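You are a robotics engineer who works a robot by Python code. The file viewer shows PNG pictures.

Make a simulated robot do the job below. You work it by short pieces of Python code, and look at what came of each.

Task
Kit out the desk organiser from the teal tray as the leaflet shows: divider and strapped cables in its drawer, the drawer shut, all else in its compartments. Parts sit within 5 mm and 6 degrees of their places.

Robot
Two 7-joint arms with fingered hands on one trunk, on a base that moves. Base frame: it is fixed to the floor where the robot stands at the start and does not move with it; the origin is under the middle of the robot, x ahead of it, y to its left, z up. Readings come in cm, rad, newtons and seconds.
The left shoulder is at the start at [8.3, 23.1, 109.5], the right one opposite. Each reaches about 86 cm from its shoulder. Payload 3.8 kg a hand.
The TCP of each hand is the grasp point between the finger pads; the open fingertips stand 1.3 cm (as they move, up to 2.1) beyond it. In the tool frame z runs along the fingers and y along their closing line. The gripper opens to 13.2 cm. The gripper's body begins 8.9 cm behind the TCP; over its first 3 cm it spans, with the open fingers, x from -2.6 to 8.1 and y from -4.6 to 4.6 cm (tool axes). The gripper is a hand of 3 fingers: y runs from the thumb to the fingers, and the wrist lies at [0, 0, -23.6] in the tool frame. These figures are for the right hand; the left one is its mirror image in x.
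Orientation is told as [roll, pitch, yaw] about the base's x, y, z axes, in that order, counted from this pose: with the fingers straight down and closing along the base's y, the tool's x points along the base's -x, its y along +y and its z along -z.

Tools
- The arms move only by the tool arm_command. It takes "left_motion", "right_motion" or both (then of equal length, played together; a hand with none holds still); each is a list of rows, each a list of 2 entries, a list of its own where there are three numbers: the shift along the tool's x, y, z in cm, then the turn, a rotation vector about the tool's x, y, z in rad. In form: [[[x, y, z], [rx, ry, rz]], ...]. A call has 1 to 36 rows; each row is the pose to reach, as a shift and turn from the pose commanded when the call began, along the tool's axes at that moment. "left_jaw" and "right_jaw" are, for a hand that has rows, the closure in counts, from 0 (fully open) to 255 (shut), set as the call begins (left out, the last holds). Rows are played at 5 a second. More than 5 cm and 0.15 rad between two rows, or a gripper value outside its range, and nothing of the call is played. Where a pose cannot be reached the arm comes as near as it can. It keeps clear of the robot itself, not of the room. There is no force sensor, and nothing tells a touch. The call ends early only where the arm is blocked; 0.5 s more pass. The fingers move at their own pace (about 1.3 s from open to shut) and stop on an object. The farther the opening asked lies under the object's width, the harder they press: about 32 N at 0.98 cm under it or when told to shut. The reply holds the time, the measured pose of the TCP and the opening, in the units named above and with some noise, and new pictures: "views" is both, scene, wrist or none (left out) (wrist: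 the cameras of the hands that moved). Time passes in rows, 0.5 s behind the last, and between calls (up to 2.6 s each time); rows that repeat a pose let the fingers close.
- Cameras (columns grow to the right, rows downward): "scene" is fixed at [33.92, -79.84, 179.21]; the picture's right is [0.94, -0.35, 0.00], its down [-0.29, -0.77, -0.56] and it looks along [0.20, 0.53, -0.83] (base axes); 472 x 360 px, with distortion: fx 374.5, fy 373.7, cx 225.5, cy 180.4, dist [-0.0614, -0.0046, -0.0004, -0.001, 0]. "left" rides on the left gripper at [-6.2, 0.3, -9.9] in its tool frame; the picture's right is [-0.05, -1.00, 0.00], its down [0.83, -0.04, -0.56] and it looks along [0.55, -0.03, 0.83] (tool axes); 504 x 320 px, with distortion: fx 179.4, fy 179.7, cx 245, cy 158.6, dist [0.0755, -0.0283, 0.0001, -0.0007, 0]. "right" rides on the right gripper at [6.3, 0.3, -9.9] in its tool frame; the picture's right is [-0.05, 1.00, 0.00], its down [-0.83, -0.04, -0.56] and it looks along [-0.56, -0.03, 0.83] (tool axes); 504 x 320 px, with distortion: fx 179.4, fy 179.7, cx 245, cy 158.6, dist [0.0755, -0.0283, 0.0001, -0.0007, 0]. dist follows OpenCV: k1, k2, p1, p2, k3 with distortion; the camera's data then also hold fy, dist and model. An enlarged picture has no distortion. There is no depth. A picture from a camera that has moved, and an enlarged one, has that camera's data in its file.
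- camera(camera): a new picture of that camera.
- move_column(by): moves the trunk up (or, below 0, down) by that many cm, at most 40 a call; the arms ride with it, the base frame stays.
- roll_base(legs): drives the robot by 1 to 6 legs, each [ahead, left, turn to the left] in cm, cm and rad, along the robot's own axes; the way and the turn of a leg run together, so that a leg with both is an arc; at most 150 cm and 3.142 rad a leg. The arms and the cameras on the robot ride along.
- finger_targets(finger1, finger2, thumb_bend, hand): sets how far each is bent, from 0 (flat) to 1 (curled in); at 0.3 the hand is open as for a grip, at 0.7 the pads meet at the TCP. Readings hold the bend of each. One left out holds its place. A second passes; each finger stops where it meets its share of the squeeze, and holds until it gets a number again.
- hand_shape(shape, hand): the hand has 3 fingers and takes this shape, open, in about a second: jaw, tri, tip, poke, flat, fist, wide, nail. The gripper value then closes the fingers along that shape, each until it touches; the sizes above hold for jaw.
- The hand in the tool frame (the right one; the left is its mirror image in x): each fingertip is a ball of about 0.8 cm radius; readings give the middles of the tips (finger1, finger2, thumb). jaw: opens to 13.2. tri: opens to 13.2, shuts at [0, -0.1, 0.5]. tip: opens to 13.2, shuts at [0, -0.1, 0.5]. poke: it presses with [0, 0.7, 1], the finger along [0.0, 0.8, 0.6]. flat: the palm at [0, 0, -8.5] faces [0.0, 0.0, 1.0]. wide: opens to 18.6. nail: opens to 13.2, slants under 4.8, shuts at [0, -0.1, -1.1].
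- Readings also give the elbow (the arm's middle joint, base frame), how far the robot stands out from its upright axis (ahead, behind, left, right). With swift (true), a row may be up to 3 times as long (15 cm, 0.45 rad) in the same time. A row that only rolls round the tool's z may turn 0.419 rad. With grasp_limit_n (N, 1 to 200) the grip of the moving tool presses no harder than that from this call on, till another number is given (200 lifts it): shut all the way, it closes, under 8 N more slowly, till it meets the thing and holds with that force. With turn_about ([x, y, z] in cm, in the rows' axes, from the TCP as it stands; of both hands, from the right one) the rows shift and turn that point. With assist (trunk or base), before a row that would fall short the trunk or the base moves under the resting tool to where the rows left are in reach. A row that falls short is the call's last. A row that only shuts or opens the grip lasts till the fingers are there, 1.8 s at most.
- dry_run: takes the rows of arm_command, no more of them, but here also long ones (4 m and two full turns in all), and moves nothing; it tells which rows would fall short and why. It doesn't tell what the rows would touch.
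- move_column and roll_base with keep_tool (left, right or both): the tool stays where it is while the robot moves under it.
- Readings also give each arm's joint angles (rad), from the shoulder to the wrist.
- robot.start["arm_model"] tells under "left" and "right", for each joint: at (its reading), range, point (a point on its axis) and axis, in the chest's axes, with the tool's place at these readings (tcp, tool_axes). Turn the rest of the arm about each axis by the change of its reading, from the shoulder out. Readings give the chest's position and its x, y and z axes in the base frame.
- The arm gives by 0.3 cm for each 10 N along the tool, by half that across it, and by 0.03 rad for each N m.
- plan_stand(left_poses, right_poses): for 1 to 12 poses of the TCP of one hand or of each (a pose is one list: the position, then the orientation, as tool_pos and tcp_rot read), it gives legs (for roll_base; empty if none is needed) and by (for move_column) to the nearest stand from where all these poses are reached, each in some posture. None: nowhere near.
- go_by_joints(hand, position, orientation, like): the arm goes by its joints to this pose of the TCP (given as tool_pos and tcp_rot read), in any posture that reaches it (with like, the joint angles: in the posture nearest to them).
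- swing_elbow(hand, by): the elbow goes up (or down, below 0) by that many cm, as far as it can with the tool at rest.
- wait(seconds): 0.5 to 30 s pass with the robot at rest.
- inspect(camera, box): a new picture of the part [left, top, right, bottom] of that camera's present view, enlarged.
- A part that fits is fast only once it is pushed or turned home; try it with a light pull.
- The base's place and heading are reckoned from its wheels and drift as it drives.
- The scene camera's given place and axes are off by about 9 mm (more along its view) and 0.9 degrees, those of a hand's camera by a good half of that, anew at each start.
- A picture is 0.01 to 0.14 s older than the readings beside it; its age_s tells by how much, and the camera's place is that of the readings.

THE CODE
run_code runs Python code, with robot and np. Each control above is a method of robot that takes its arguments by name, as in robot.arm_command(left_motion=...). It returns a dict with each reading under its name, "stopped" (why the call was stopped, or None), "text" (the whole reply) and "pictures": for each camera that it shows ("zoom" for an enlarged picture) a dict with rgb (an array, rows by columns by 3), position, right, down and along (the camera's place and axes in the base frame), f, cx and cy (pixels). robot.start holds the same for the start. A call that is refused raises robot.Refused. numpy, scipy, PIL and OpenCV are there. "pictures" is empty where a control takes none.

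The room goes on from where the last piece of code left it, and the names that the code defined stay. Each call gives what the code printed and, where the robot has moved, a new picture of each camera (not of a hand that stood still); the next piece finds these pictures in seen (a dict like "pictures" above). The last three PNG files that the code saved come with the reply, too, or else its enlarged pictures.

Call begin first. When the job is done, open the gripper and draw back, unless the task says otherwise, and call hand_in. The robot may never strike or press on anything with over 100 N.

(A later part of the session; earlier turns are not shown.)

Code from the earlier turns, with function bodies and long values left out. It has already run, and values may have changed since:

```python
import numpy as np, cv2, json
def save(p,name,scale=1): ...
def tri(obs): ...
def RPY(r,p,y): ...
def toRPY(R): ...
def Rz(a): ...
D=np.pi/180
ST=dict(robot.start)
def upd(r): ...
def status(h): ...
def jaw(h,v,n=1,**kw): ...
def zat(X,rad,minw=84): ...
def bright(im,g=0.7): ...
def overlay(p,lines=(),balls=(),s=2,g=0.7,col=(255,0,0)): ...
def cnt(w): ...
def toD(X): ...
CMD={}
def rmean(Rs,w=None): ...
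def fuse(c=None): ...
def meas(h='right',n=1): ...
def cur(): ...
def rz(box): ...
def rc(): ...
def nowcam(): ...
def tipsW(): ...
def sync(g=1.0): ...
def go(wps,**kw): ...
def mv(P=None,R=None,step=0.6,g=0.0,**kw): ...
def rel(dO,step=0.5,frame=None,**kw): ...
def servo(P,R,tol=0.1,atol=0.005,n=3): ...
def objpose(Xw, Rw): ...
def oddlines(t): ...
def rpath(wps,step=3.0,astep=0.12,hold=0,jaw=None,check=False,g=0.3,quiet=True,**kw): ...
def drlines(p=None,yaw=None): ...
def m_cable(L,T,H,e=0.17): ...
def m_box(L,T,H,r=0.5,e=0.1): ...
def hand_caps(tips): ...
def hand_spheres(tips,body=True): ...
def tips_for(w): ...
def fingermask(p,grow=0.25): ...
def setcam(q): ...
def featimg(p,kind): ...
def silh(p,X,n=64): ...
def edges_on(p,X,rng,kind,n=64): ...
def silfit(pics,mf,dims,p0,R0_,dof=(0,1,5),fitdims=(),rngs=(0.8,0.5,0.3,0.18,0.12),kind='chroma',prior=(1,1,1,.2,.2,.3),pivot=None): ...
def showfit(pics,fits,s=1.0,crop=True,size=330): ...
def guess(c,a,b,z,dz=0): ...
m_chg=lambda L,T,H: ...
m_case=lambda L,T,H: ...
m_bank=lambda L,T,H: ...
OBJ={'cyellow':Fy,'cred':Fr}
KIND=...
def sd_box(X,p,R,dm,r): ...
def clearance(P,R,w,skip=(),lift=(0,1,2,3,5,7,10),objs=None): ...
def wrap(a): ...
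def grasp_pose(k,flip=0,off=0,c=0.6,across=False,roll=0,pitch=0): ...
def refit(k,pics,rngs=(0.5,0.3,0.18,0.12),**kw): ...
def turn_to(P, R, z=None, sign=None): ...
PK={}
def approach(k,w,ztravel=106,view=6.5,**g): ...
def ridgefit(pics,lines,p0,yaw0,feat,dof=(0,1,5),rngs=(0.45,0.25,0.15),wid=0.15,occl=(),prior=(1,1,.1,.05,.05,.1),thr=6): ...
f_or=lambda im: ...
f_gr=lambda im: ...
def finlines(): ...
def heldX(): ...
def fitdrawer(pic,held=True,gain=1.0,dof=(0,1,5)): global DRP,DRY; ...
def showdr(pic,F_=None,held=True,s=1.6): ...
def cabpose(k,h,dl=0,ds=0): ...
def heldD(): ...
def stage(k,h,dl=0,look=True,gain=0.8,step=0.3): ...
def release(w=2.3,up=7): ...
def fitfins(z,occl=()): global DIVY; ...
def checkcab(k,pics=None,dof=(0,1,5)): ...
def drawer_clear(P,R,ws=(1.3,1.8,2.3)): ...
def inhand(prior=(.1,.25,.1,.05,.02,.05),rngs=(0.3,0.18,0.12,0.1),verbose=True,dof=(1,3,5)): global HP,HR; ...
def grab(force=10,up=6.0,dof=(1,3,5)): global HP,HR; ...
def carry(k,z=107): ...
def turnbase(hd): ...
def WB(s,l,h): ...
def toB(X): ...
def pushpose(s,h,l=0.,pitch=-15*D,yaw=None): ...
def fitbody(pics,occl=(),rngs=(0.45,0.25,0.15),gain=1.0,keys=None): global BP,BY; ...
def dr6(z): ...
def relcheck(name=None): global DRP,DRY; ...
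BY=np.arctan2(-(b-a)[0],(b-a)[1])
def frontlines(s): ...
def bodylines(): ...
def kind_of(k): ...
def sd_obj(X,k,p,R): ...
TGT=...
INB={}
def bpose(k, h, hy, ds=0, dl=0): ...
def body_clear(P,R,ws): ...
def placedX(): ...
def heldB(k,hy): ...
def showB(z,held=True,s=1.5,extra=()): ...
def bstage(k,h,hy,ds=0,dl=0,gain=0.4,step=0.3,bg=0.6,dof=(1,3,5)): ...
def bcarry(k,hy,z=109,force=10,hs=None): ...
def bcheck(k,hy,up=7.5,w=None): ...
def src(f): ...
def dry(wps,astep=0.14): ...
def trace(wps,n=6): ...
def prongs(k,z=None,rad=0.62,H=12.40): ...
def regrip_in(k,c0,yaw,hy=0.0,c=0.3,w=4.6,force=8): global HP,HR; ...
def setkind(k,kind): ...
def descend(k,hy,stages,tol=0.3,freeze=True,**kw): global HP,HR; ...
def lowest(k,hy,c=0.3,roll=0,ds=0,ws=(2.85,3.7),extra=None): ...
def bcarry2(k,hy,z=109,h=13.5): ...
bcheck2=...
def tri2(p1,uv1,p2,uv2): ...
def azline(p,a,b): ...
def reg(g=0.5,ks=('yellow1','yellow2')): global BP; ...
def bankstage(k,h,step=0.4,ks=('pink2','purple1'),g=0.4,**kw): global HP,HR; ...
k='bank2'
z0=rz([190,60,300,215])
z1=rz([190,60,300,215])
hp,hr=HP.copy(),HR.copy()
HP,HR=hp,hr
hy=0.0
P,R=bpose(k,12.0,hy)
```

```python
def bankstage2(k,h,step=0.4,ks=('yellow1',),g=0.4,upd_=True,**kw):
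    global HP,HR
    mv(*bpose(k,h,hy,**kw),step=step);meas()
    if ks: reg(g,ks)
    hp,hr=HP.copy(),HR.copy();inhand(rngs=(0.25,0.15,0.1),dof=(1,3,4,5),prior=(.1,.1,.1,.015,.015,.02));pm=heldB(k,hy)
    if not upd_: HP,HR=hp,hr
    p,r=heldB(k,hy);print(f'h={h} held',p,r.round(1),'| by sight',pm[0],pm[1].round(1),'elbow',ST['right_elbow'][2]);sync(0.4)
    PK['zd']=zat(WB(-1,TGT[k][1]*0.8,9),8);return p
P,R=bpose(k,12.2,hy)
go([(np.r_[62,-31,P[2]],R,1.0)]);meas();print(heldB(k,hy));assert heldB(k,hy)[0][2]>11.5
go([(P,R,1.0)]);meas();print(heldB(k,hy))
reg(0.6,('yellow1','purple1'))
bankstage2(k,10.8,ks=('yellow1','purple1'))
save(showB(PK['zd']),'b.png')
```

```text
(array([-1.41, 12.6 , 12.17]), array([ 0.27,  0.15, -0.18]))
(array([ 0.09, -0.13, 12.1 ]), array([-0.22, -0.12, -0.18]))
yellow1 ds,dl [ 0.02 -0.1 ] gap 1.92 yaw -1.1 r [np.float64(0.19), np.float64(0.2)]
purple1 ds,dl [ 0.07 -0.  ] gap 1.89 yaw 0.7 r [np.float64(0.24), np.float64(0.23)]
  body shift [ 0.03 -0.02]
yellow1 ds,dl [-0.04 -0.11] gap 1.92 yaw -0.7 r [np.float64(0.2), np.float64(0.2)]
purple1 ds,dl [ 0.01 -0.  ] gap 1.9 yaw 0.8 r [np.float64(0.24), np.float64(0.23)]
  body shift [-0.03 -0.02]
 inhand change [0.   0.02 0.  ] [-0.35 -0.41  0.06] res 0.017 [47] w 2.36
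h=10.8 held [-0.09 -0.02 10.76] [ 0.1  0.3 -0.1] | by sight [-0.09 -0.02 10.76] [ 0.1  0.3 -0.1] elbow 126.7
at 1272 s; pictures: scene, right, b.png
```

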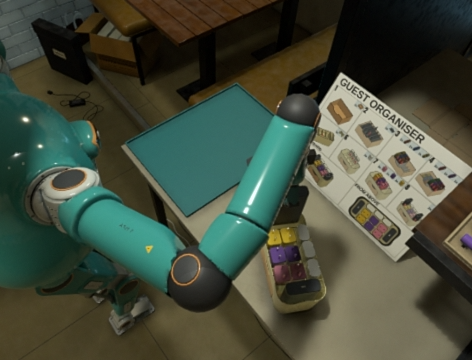

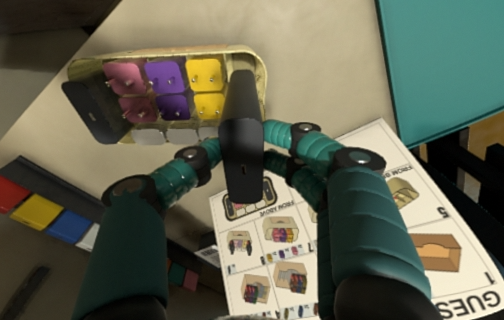

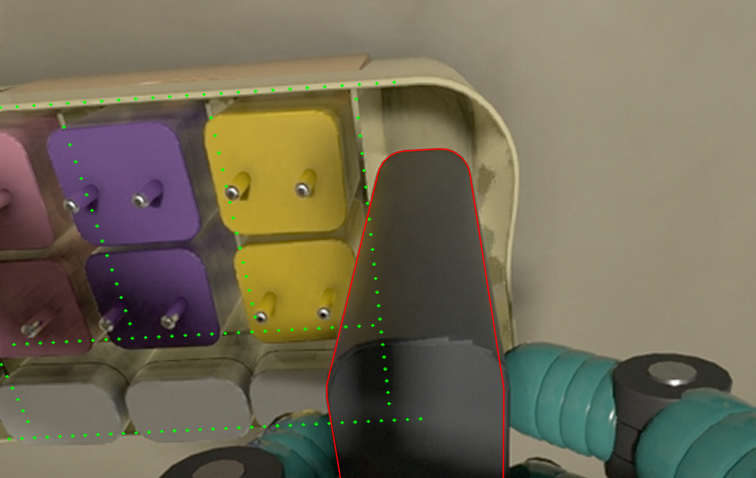

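```python
for h_,st_ in ((9.6,0.3),(8.4,0.3),(6.4,0.5),(4.4,0.5),(2.6,0.5),(1.4,0.3)):
    p=bankstage2(k,h_,st_,g=0.3,upd_=h_>8)
    if np.abs(p-[0,0,h_]).max()>0.3: print('stop');break
print(body_clear(*cur(),(2.35,3.3)))
save(showB(PK['zd']),'b.png')
```

```text
yellow1 ds,dl [-0.07  0.  ] gap 1.92 yaw -0.5 r [np.float64(0.2), np.float64(0.19)]
  body shift [-0.06  0.07]
 inhand change [ 0. -0.  0.] [ 0.   -0.07 -0.1 ] res 0.013 [48] w 2.36
h=9.6 held [-0.11  0.06  9.55] [ 0.1  0.4 -0.1] | by sight [-0.11  0.06  9.55] [ 0.1  0.4 -0.1] elbow 126.39
yellow1 ds,dl [-0.05 -0.14] gap 1.91 yaw -1.0 r [np.float64(0.2), np.float64(0.19)]
  body shift [-0.04 -0.07]
 inhand change [ 0. -0.  0.] [-0.01 -0.08 -0.04] res 0.017 [48] w 2.36
h=8.4 held [-0.16 -0.02  8.54] [ 0.   0.  -0.2] | by sight [-0.16 -0.02  8.54] [ 0.   0.  -0.2] elbow 126.42
yellow1 ds,dl [ 0.08 -0.12] gap 1.91 yaw -0.7 r [np.float64(0.2), np.float64(0.19)]
  body shift [ 0.09 -0.05]
 inhand change [0.   0.01 0.  ] [-0.07 -0.05  0.29] res 0.017 [48] w 2.36
h=6.4 held [0.1  0.06 6.39] [ 0.   0.1 -0.2] | by sight [0.09 0.06 6.39] [0.1 0.1 0.1] elbow 126.23
yellow1 ds,dl [ 0.   -0.15] gap 2.02 yaw 2.7 r [np.float64(0.31), np.float64(0.19)]
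  body shift [ 0.01 -0.08]
 inhand change [0.   0.01 0.  ] [-0.15 -0.35  0.12] res 0.019 [47] w 2.36
h=4.4 held [-0.11  0.03  4.34] [ 0.1  0.  -0.2] | by sight [-0.18  0.05  4.33] [ 0.2  0.4 -0. ] elbow 126.32
yellow1 ds,dl [ 0.05 -0.15] gap 2.09 yaw 0.9 r [np.float64(0.38), np.float64(0.18)]
  body shift [ 0.06 -0.08]
 inhand change [ 0.   -0.02  0.  ] [ 0.18 -0.16 -0.33] res 0.023 [48] w 2.36
h=2.6 held [-0.03 -0.01  2.55] [0.1 0.1 0.3] | by sight [-0.07 -0.04  2.55] [-0.1  0.3 -0. ] elbow 125.62
yellow1 ds,dl [-0.04  0.02] gap 1.89 yaw -0.0 r [np.float64(0.16), np.float64(0.19)]
  body shift [-0.03  0.09]
 inhand change [ 0. -0.  0.] [0.02 0.11 0.15] res 0.028 [48] w 2.36
h=1.4 held [0.15 0.01 1.38] [-0.1 -0.2 -0. ] | by sight [0.17 0.01 1.39] [-0.1 -0.3  0.1] elbow 125.82
(0.81, 'yellow2')
at 1283 s; pictures: scene, right, b.png
```

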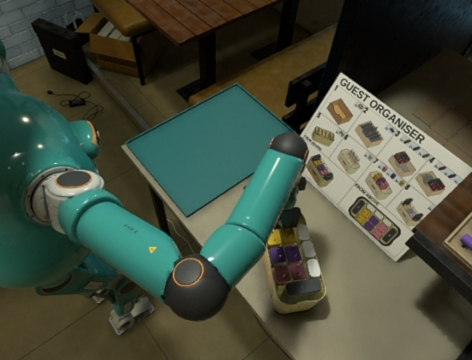

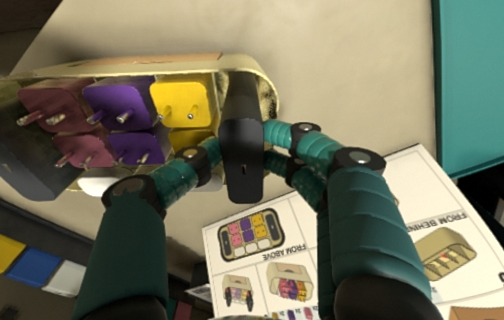

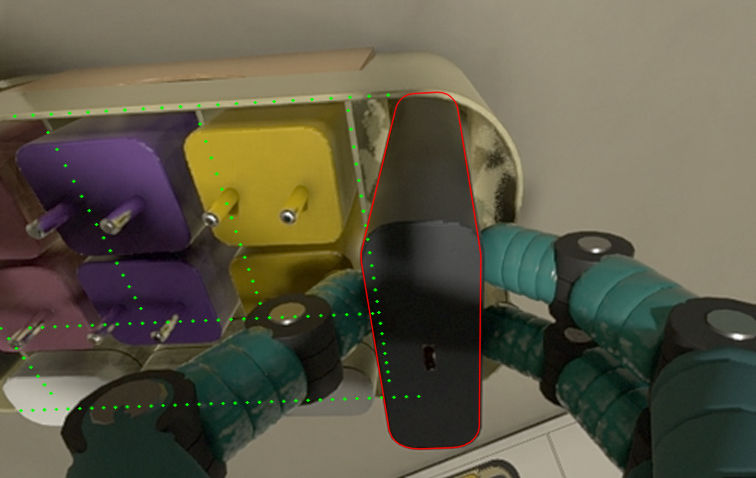

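```python
p=bankstage2(k,0.6,0.25,g=0.3,upd_=False)
mv(*bpose(k,0.2,hy),step=0.15);meas();print(heldB(k,hy),body_clear(*cur(),(2.35,3.3)))
save(bcheck2(k,hy,w=3.3,up=6),'c.png')
for k_ in ('yellow1','yellow2'): c,z,uvs=prongs(k_,rad=0.45)
```

```text
yellow1 ds,dl [-0.08 -0.03] gap 1.92 yaw 0.5 r [np.float64(0.16), np.float64(0.2)]
  body shift [-0.07  0.04]
 inhand change [0.   0.05 0.  ] [-1.42  0.21  0.01] res 0.031 [41] w 2.31
h=0.6 held [-0.06  0.02  0.65] [-0.1 -0.1 -0. ] | by sight [-0.01  0.26  0.66] [ 1.4 -0.3  0. ] elbow 125.79
(array([ 0.06, -0.04,  0.32]), array([-0.01, -0.1 , -0.02])) (0.59, 'yellow2')
yellow1 ds,dl [-0.04 -0.05] gap 1.91 yaw -0.8 r [np.float64(0.2), np.float64(0.19)]
yellow2 ds,dl [-0.03  0.02] gap 1.89 yaw 0.4 r [np.float64(0.2), np.float64(0.2)]
at 1292 s; pictures: scene, right, c.png
```

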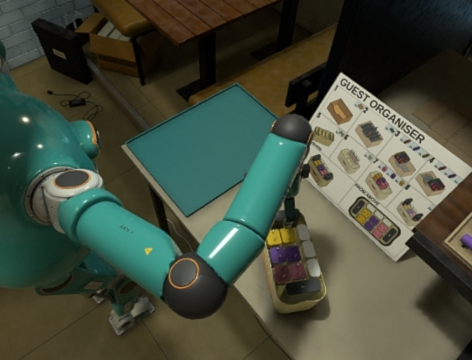

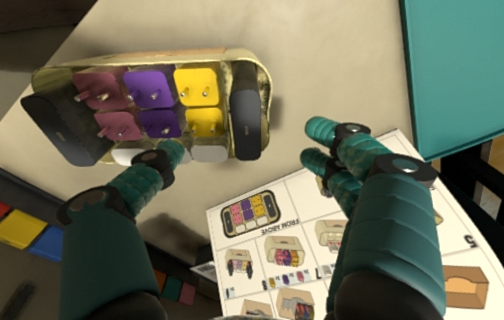

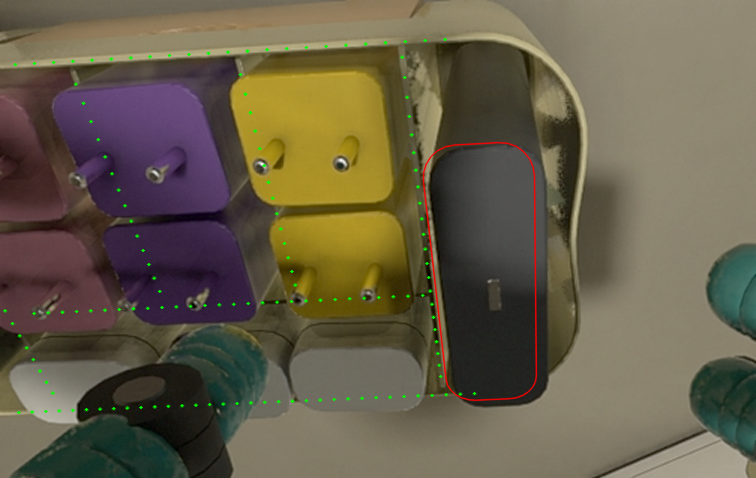

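```python
jaw('right',0)
go([(WB(4.5,6,22),RPY(0,0,BY))]);meas()
v1=zat(WB(0,8.8,12),4.6);w1=zat(WB(0,0,10),9)
go([(WB(4.5,-2,22),RPY(0,0,BY))]);meas()
v2=zat(WB(0,8.8,12),5.2);w2=zat(WB(0,0,10),9)
def topX(k,ds=0,dl=0,dh=0):
    mf,dm,kd=KIND[kind_of(k)];s,l,f=TGT[k];X=WB(s+ds,l+dl,f+dh)+mf(*dm)@Rz(BY+INB[k]['yaw']).T;return X[X[:,2]>X[:,2].max()-0.15]
save(showB(v1,held=False,extra=[topX('bank2')]),'a.png');save(showB(v2,held=False,extra=[topX('bank2')]),'b.png')
save(showB(w2,held=False,extra=[topX(k_) for k_ in INB]),'c.png')
```

```text
at 1296 s; pictures: scene, right, a.png, b.png, c.png
```

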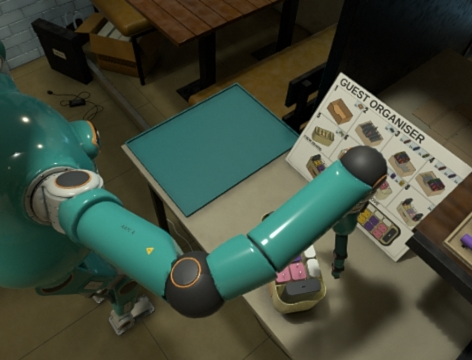

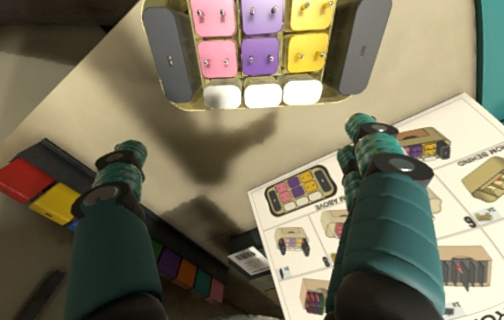

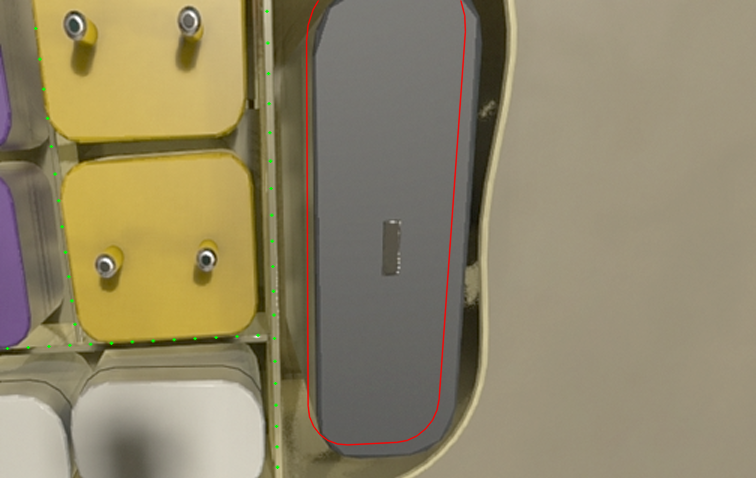

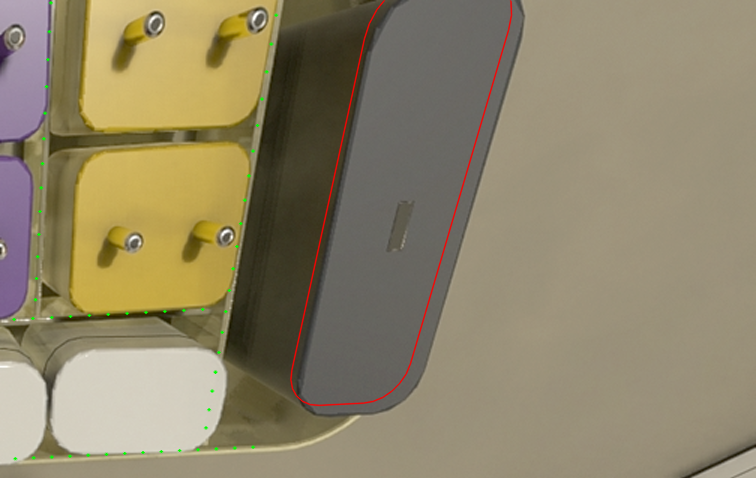

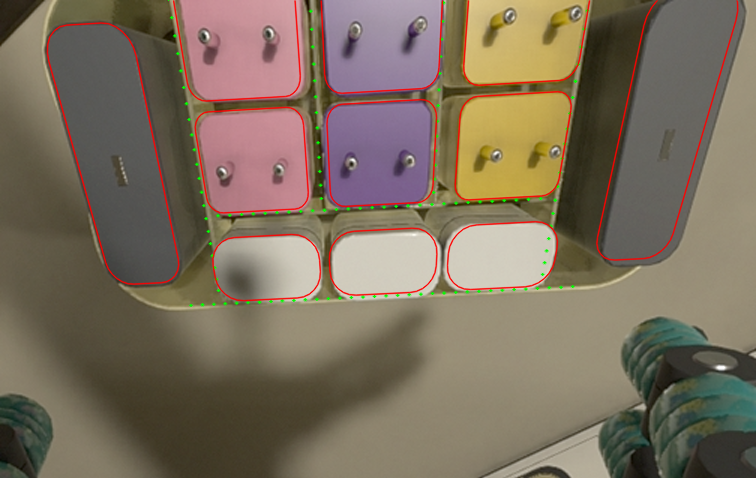

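```python
f15=lambda u,v:((u+.5)/1.5-.5,(v+.5)/1.5-.5)
X,e=tri([(v1,*f15(392,247)),(v2,*f15(401,226))]);print('port2',toB(X),e)
X,e=tri([(v1,*f15(206,259)),(v2,*f15(225,236))]);print('prong y2 outer',toB(X),e)
X,e=tri([(v1,*f15(105,265)),(v2,*f15(134,242))]);print('prong y2 inner',toB(X),e)
save(showB(w1,held=False,extra=[topX('bank1'),topX('bank2')]),'a.png')
go([(WB(-8,8.7,21),RPY(0,0,BY))]);meas()
v3=zat(WB(0,8.8,9),8)
mfb,dmb,_=KIND['bank'];Xb=WB(0.2,8.93,0.17)+mfb(*dmb)@Rz(BY).T
save(showB(v3,held=False,extra=[Xb]),'b.png')
```

```text
port2 [ 0.17  8.93 12.73] [0.0, 0.0]
prong y2 outer [ 0.23  5.52 12.35] [0.01, 0.01]
prong y2 inner [ 0.24  3.62 12.39] [0.0, 0.0]
at 1298 s; pictures: scene, right, a.png, b.png
```

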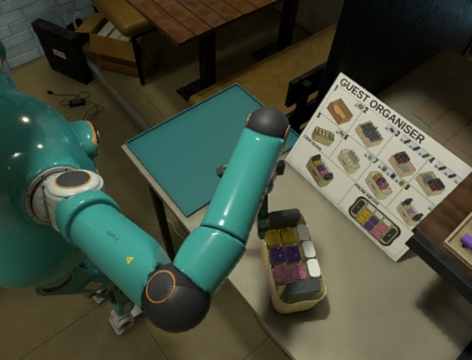

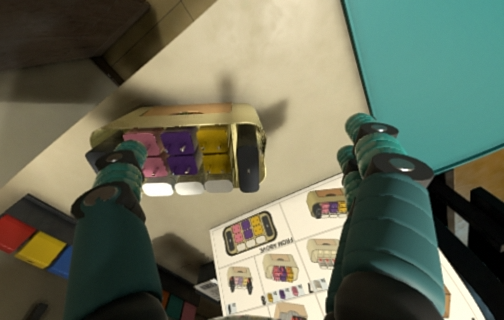

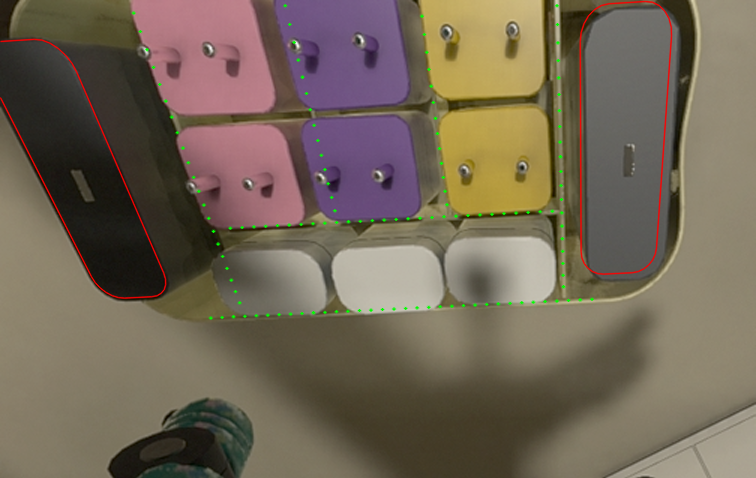

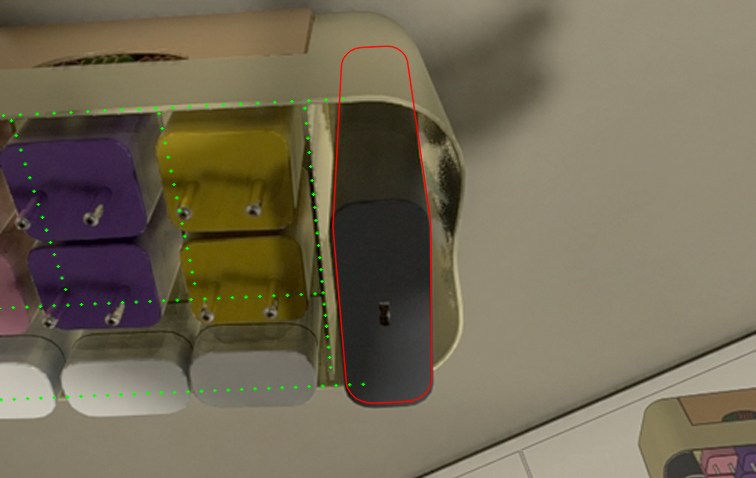

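```python
k='bank2';INB.pop(k);hy=np.pi
OBJ[k]=dict(OBJ[k],p=WB(0.15,8.93,0.17),R=Rz(BY),yaw=BY)
P,R=grasp_pose(k,flip=1,off=-0.07,c=0.65);print(toB(P),toRPY(R)/D,body_clear(P,R,(2.35,3.6)))
jaw('right',cnt(3.7))
go([(WB(-2,9,21),RPY(0,0,BY-60*D))]);go([(WB(0.2,9,21),RPY(0,0,BY-120*D))]);print(dry([(P+[0,0,7],R),(P,R)]))
go([(P+[0,0,7],R)]);meas();status('right')
z=zat(WB(0,6,11),8);save(showB(z,held=False,extra=[OBJ[k]['p']+mfb(*dmb)@Rz(BY).T]),'b.png')
for k_ in ('yellow1','yellow2'): c,z,uvs=prongs(k_,rad=0.45)
```

```text
[ 0.22  8.93 12.47] [  0.    0.  168.7] (0.29, 'yellow2')
every row is in reach
right p [ 62.75 -43.51 107.27] rpy [  0.     0.29 168.74] w 3.55 q [ 1.54  1.78 -1.06  1.68  1.85 -1.72  2.46] elb [ 38.47 -60.45 125.62] t 1307.2
yellow1 ds,dl [-0.16  0.16] gap 1.57 yaw -8.9 r [np.float64(0.0), np.float64(0.17)]
yellow2 ds,dl [-0.04  0.04] gap 1.91 yaw 0.3 r [np.float64(0.18), np.float64(0.17)]
at 1307 s; pictures: scene, right, b.png
```

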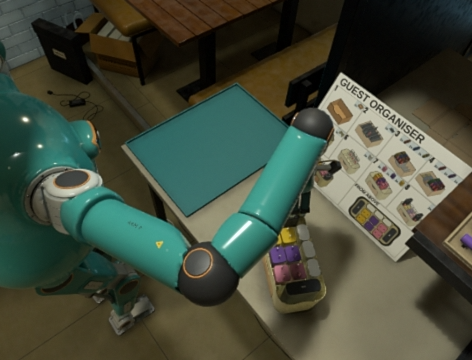

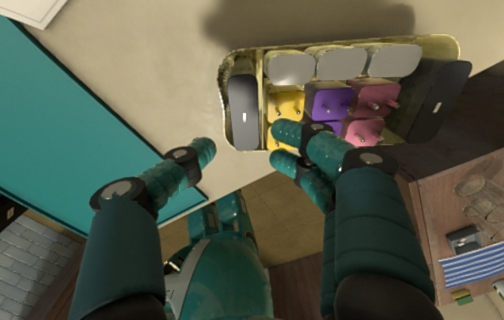

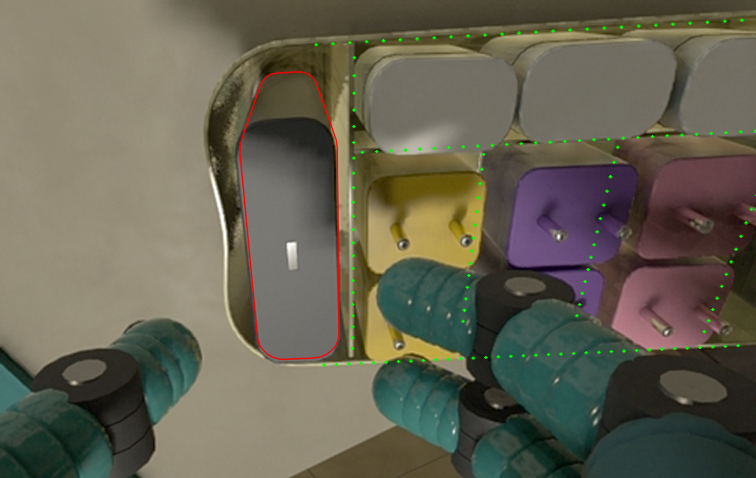

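```python
P,R=grasp_pose(k,flip=1,off=-0.13,c=0.6)
mv(P+[0,0,2.6],R,step=1.0);meas();sync(0.5);servo(P+[0,0,1.6],R,tol=0.1,n=2);mv(P+[0,0,0.8],R,step=0.3);meas();print(toB(cur()[0])-toB(P));sync(0.4)
mv(P,R,step=0.25);meas();print(toB(cur()[0])-toB(P),body_clear(*cur(),(2.35,3.6)))
print(np.array([(t-OBJ[k]['p'])@OBJ[k]['R'] for t in tipsW()]).round(2).tolist())
PK.update(k=k,P=P,R=R,rad=8.25)
z=zat(WB(0,7,11),6);save(showB(z,held=False,extra=[OBJ[k]['p']+mfb(*dmb)@Rz(BY).T]),'b.png')
```

```text
servo err [ 0.01 -0.    0.06] 0.19 n 0
[-0.1  -0.05  0.91]
[-0.08  0.07 -0.  ] (0.34, 'yellow2')
[[1.24, -2.52, 11.91], [-1.13, -2.54, 11.76], [0.03, 2.7, 11.9]]
at 1313 s; pictures: scene, right, b.png
```

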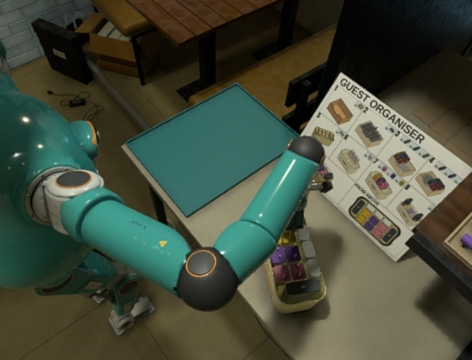

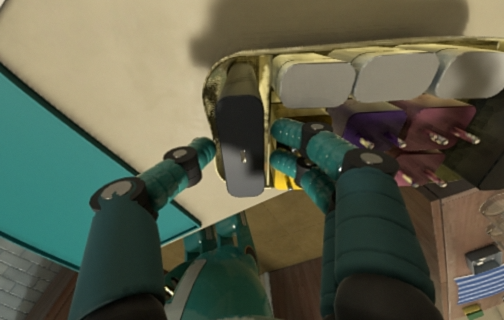

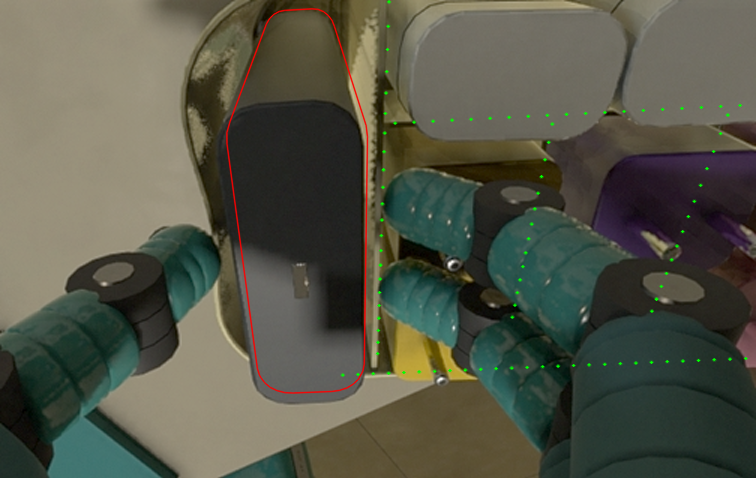

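```python
jaw('right',255,grasp_limit_n=18);Pm,Rm=meas();print(ST['right_fingertips'],ST['right_gripper_width'])
Pm=(Pm+CMD['p'])/2;HP=Rm.T@(OBJ[k]['p']-Pm);HR=Rm.T@OBJ[k]['R']
mv(CMD['p']+[0,0,0.4],step=0.2,g=0);meas()
inhand(rngs=(0.3,0.18,0.12),dof=(0,1,3,5),prior=(.1,.1,.1,.015,.015,.02));print(heldB(k,hy))
mv(*bpose(k,0.55,hy),step=0.15,g=0);meas();print(heldB(k,hy))
z=zat(WB(0,7,11),6);save(showB(z),'b.png')
```

```text
[[1.22, 1.94, 0.47], [-1.21, 1.84, 0.58], [-0.05, -2.05, 0.39]] 2.18
 inhand change [0.09 0.08 0.  ] [ 0.06  0.   -0.4 ] res 0.028 [40] w 2.18
(array([0.26, 0.25, 0.46]), array([ 0.12, -0.05, -0.46]))
(array([ 0.04, -0.07,  0.43]), array([ 0.02, -0.01,  0.09]))
at 1317 s; pictures: scene, right, b.png
```

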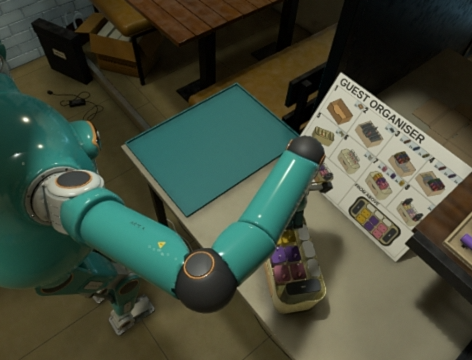

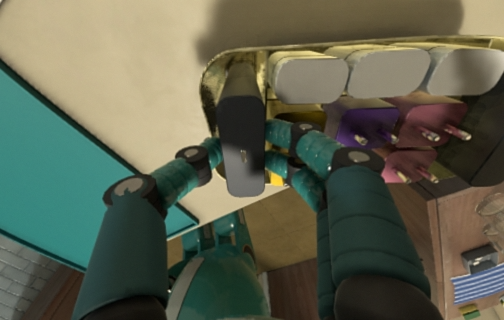

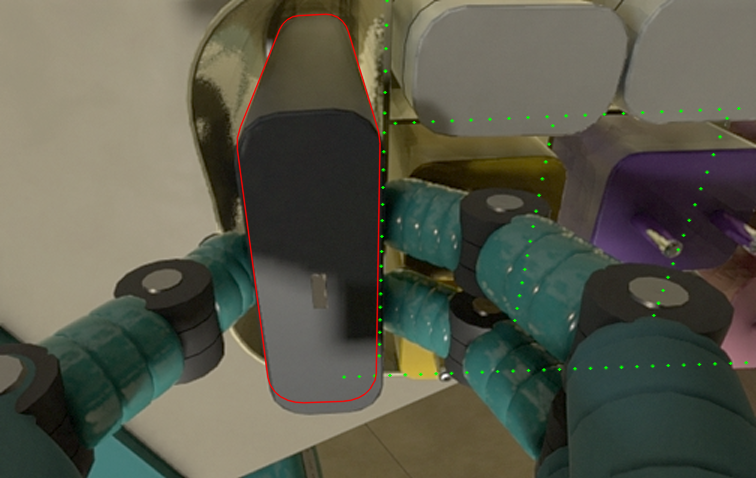

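```python
mv(CMD['p']+[0,0,-0.3],step=0.15,g=0);meas();print(heldB(k,hy),body_clear(*cur(),(2.35,3.3)))
save(bcheck2(k,hy,w=3.3,up=7),'c.png')
for k_ in ('yellow2',): c,z,uvs=prongs(k_,rad=0.45)
```

```text
(array([-0.  ,  0.02,  0.09]), array([0.04, 0.01, 0.03])) (0.11, 'yellow2')
yellow2 ds,dl [-0.06 -0.08] gap 1.91 yaw -0.1 r [np.float64(0.17), np.float64(0.16)]
at 1325 s; pictures: scene, right, c.png
```

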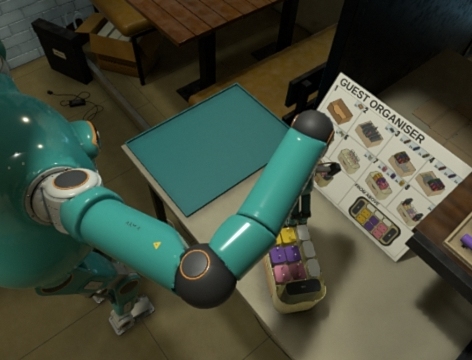

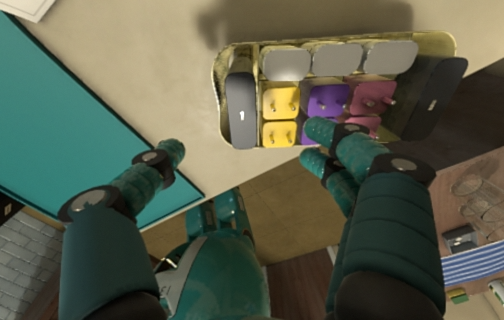

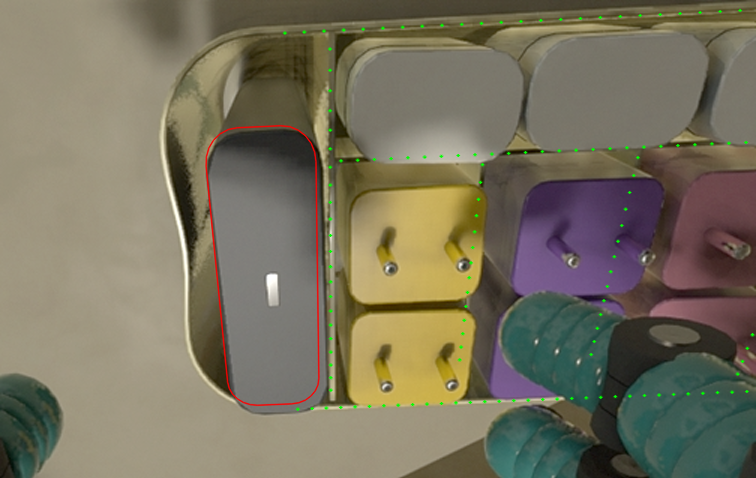

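```python
go([(WB(0,8,22),None)]);go([(WB(0,6,22),RPY(0,0,BY-100*D))]);go([(WB(0.5,0,23),RPY(0,0,BY))]);jaw('right',0);meas()
reg(0.7,('yellow2','pink1','pink2','yellow1'))
for k_ in ('yellow1','yellow2','purple1','purple2','pink1','pink2'): prongs(k_,rad=0.45)
w3=zat(WB(0,0,10.5),8.2)
save(showB(w3,held=False,s=2,extra=[topX(k_) for k_ in INB]),'a.png');print(list(INB));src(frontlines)
```

```text
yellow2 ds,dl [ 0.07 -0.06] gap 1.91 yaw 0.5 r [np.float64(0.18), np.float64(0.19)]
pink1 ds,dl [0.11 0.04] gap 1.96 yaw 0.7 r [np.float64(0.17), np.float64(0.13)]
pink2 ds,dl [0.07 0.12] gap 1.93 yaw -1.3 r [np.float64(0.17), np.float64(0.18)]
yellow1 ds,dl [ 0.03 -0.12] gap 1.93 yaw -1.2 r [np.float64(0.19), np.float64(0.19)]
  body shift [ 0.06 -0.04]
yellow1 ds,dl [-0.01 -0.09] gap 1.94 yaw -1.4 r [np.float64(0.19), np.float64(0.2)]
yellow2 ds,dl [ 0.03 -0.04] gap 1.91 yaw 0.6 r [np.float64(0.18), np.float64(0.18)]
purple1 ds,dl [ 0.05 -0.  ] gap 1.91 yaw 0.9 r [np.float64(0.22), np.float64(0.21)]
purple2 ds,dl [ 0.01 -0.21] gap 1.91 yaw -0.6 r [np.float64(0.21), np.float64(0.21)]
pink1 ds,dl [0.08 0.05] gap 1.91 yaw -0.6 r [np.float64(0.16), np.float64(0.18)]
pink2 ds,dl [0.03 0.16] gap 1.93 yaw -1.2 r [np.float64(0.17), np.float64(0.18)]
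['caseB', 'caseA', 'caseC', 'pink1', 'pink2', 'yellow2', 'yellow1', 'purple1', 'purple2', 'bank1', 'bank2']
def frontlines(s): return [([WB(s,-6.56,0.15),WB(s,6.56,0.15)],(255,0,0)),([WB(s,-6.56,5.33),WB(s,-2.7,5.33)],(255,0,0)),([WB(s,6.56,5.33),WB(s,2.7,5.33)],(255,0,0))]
at 1333 s; pictures: scene, right, a.png
```

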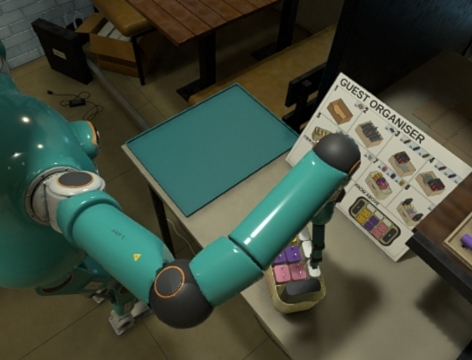

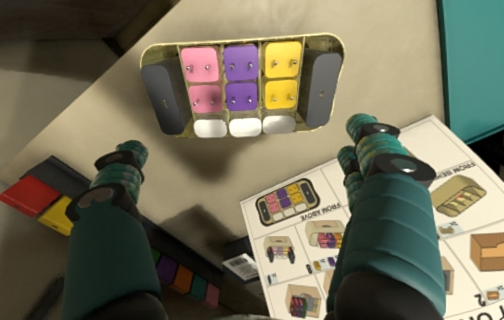

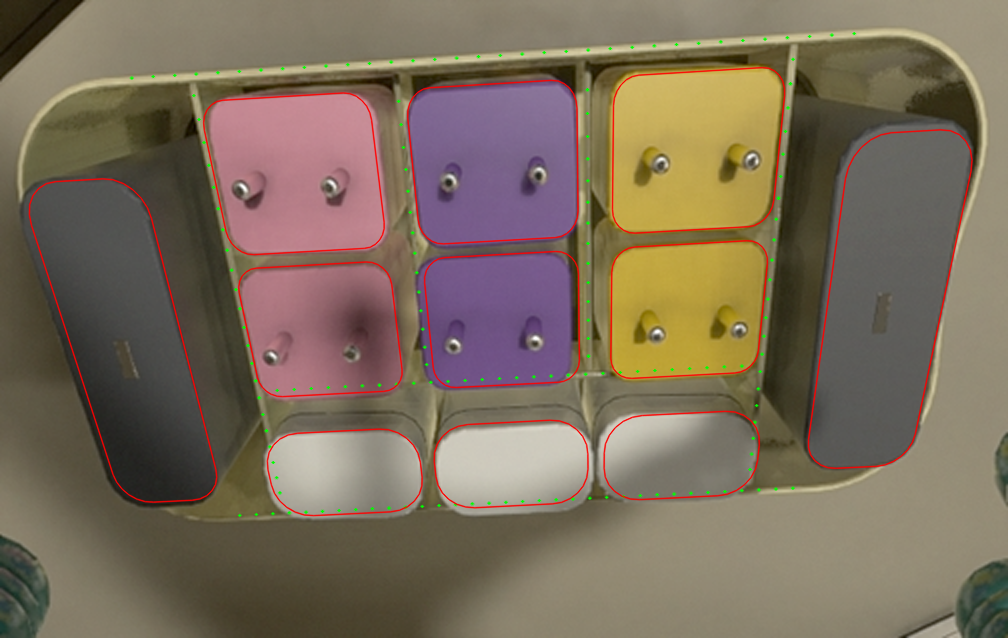

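```python
go([(WB(-14,0,21),RPY(0,0,BY)),(WB(-15,0,13),RPY(0,-10*D,BY))]);meas();status('right')
z=zat(WB(-5.2,0,5),8.5)
save(bright(z['rgb']),'a.png',1.8);save(overlay(z,frontlines(-5.2),s=1.8),'b.png')
```

```text
right p [ 45.89 -49.54 100.97] rpy [  0.11  -9.97 -11.46] w 13.07 q [ 1.42  2.5  -1.28  2.44  1.84 -1.17 -0.69] elb [ 16.64 -63.64 131.87] t 1335.5
at 1336 s; pictures: scene, right, a.png, b.png
```

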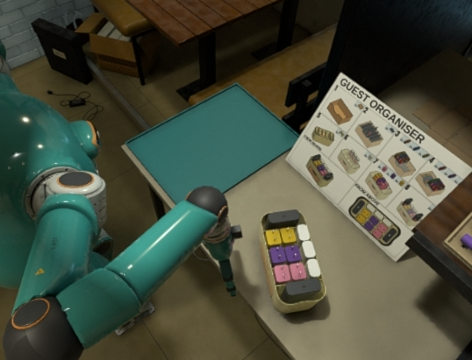

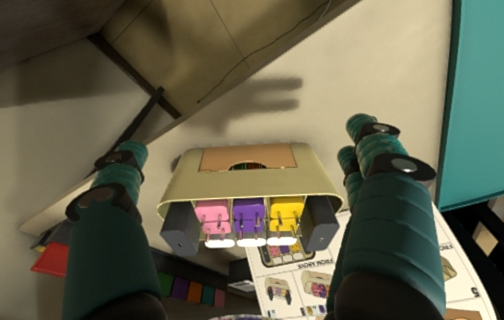

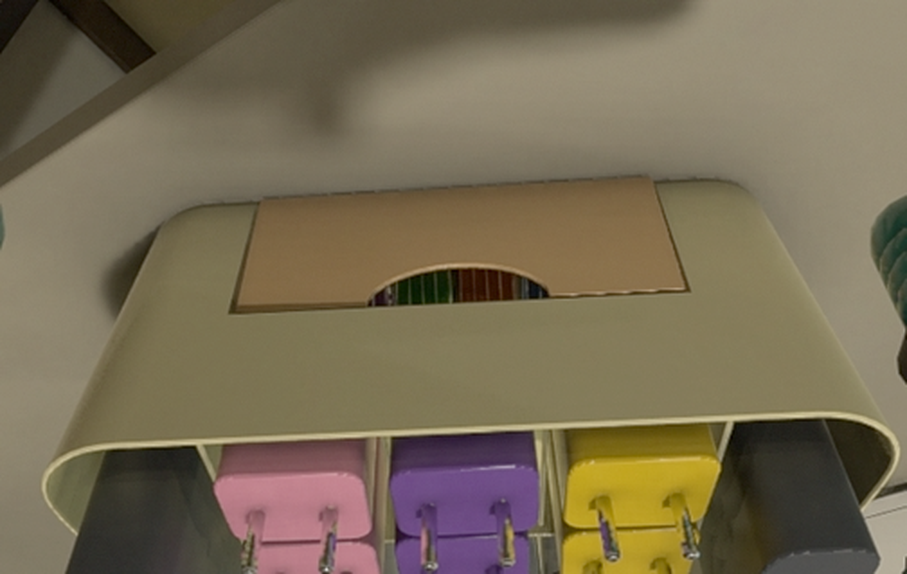

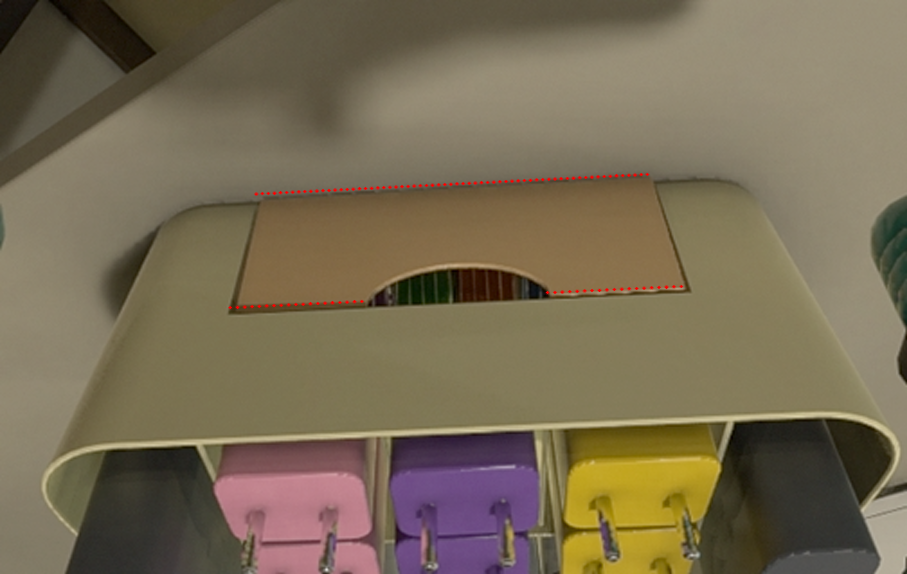

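```python
go([(np.array([45,-47,109.]),RPY(0,0,BY)),(np.array([43,-28,112.]),RPY(0,0,10*D))]);jaw('right',0);upd(robot.wait(seconds=2));status('right')
now=robot.camera(camera='scene')['pictures']['scene']['rgb'];st=robot.start['pictures']['scene']['rgb']
save(np.hstack([bright(st),bright(now)]),'a.png',1.3)
```

```text
right p [ 43.05 -27.92 112.09] rpy [ 0.06  0.11 10.03] w 13.07 q [ 1.61  1.55 -0.65  2.3   2.17 -1.86 -0.09] elb [ 43.11 -56.18 125.45] t 1340.5
at 1340 s; pictures: scene, right, a.png
```

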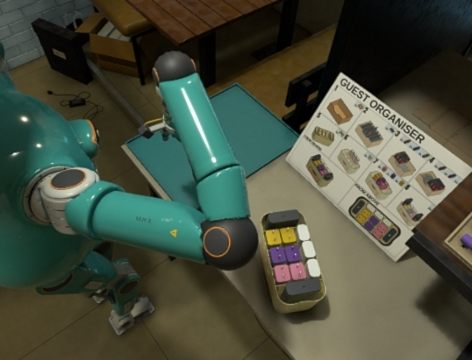

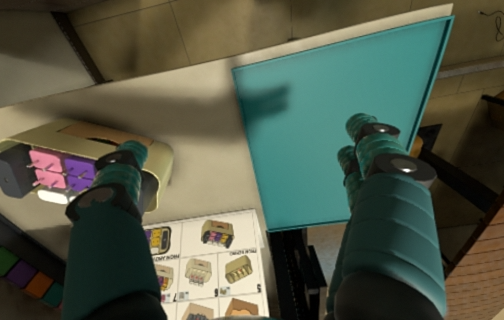

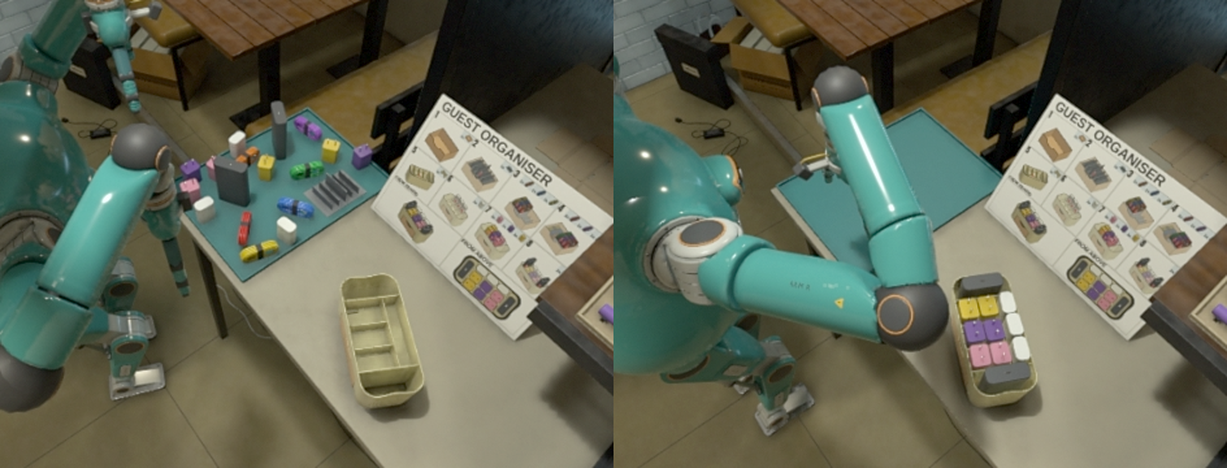

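Request:
hand_in()

```text
Handed in.
```

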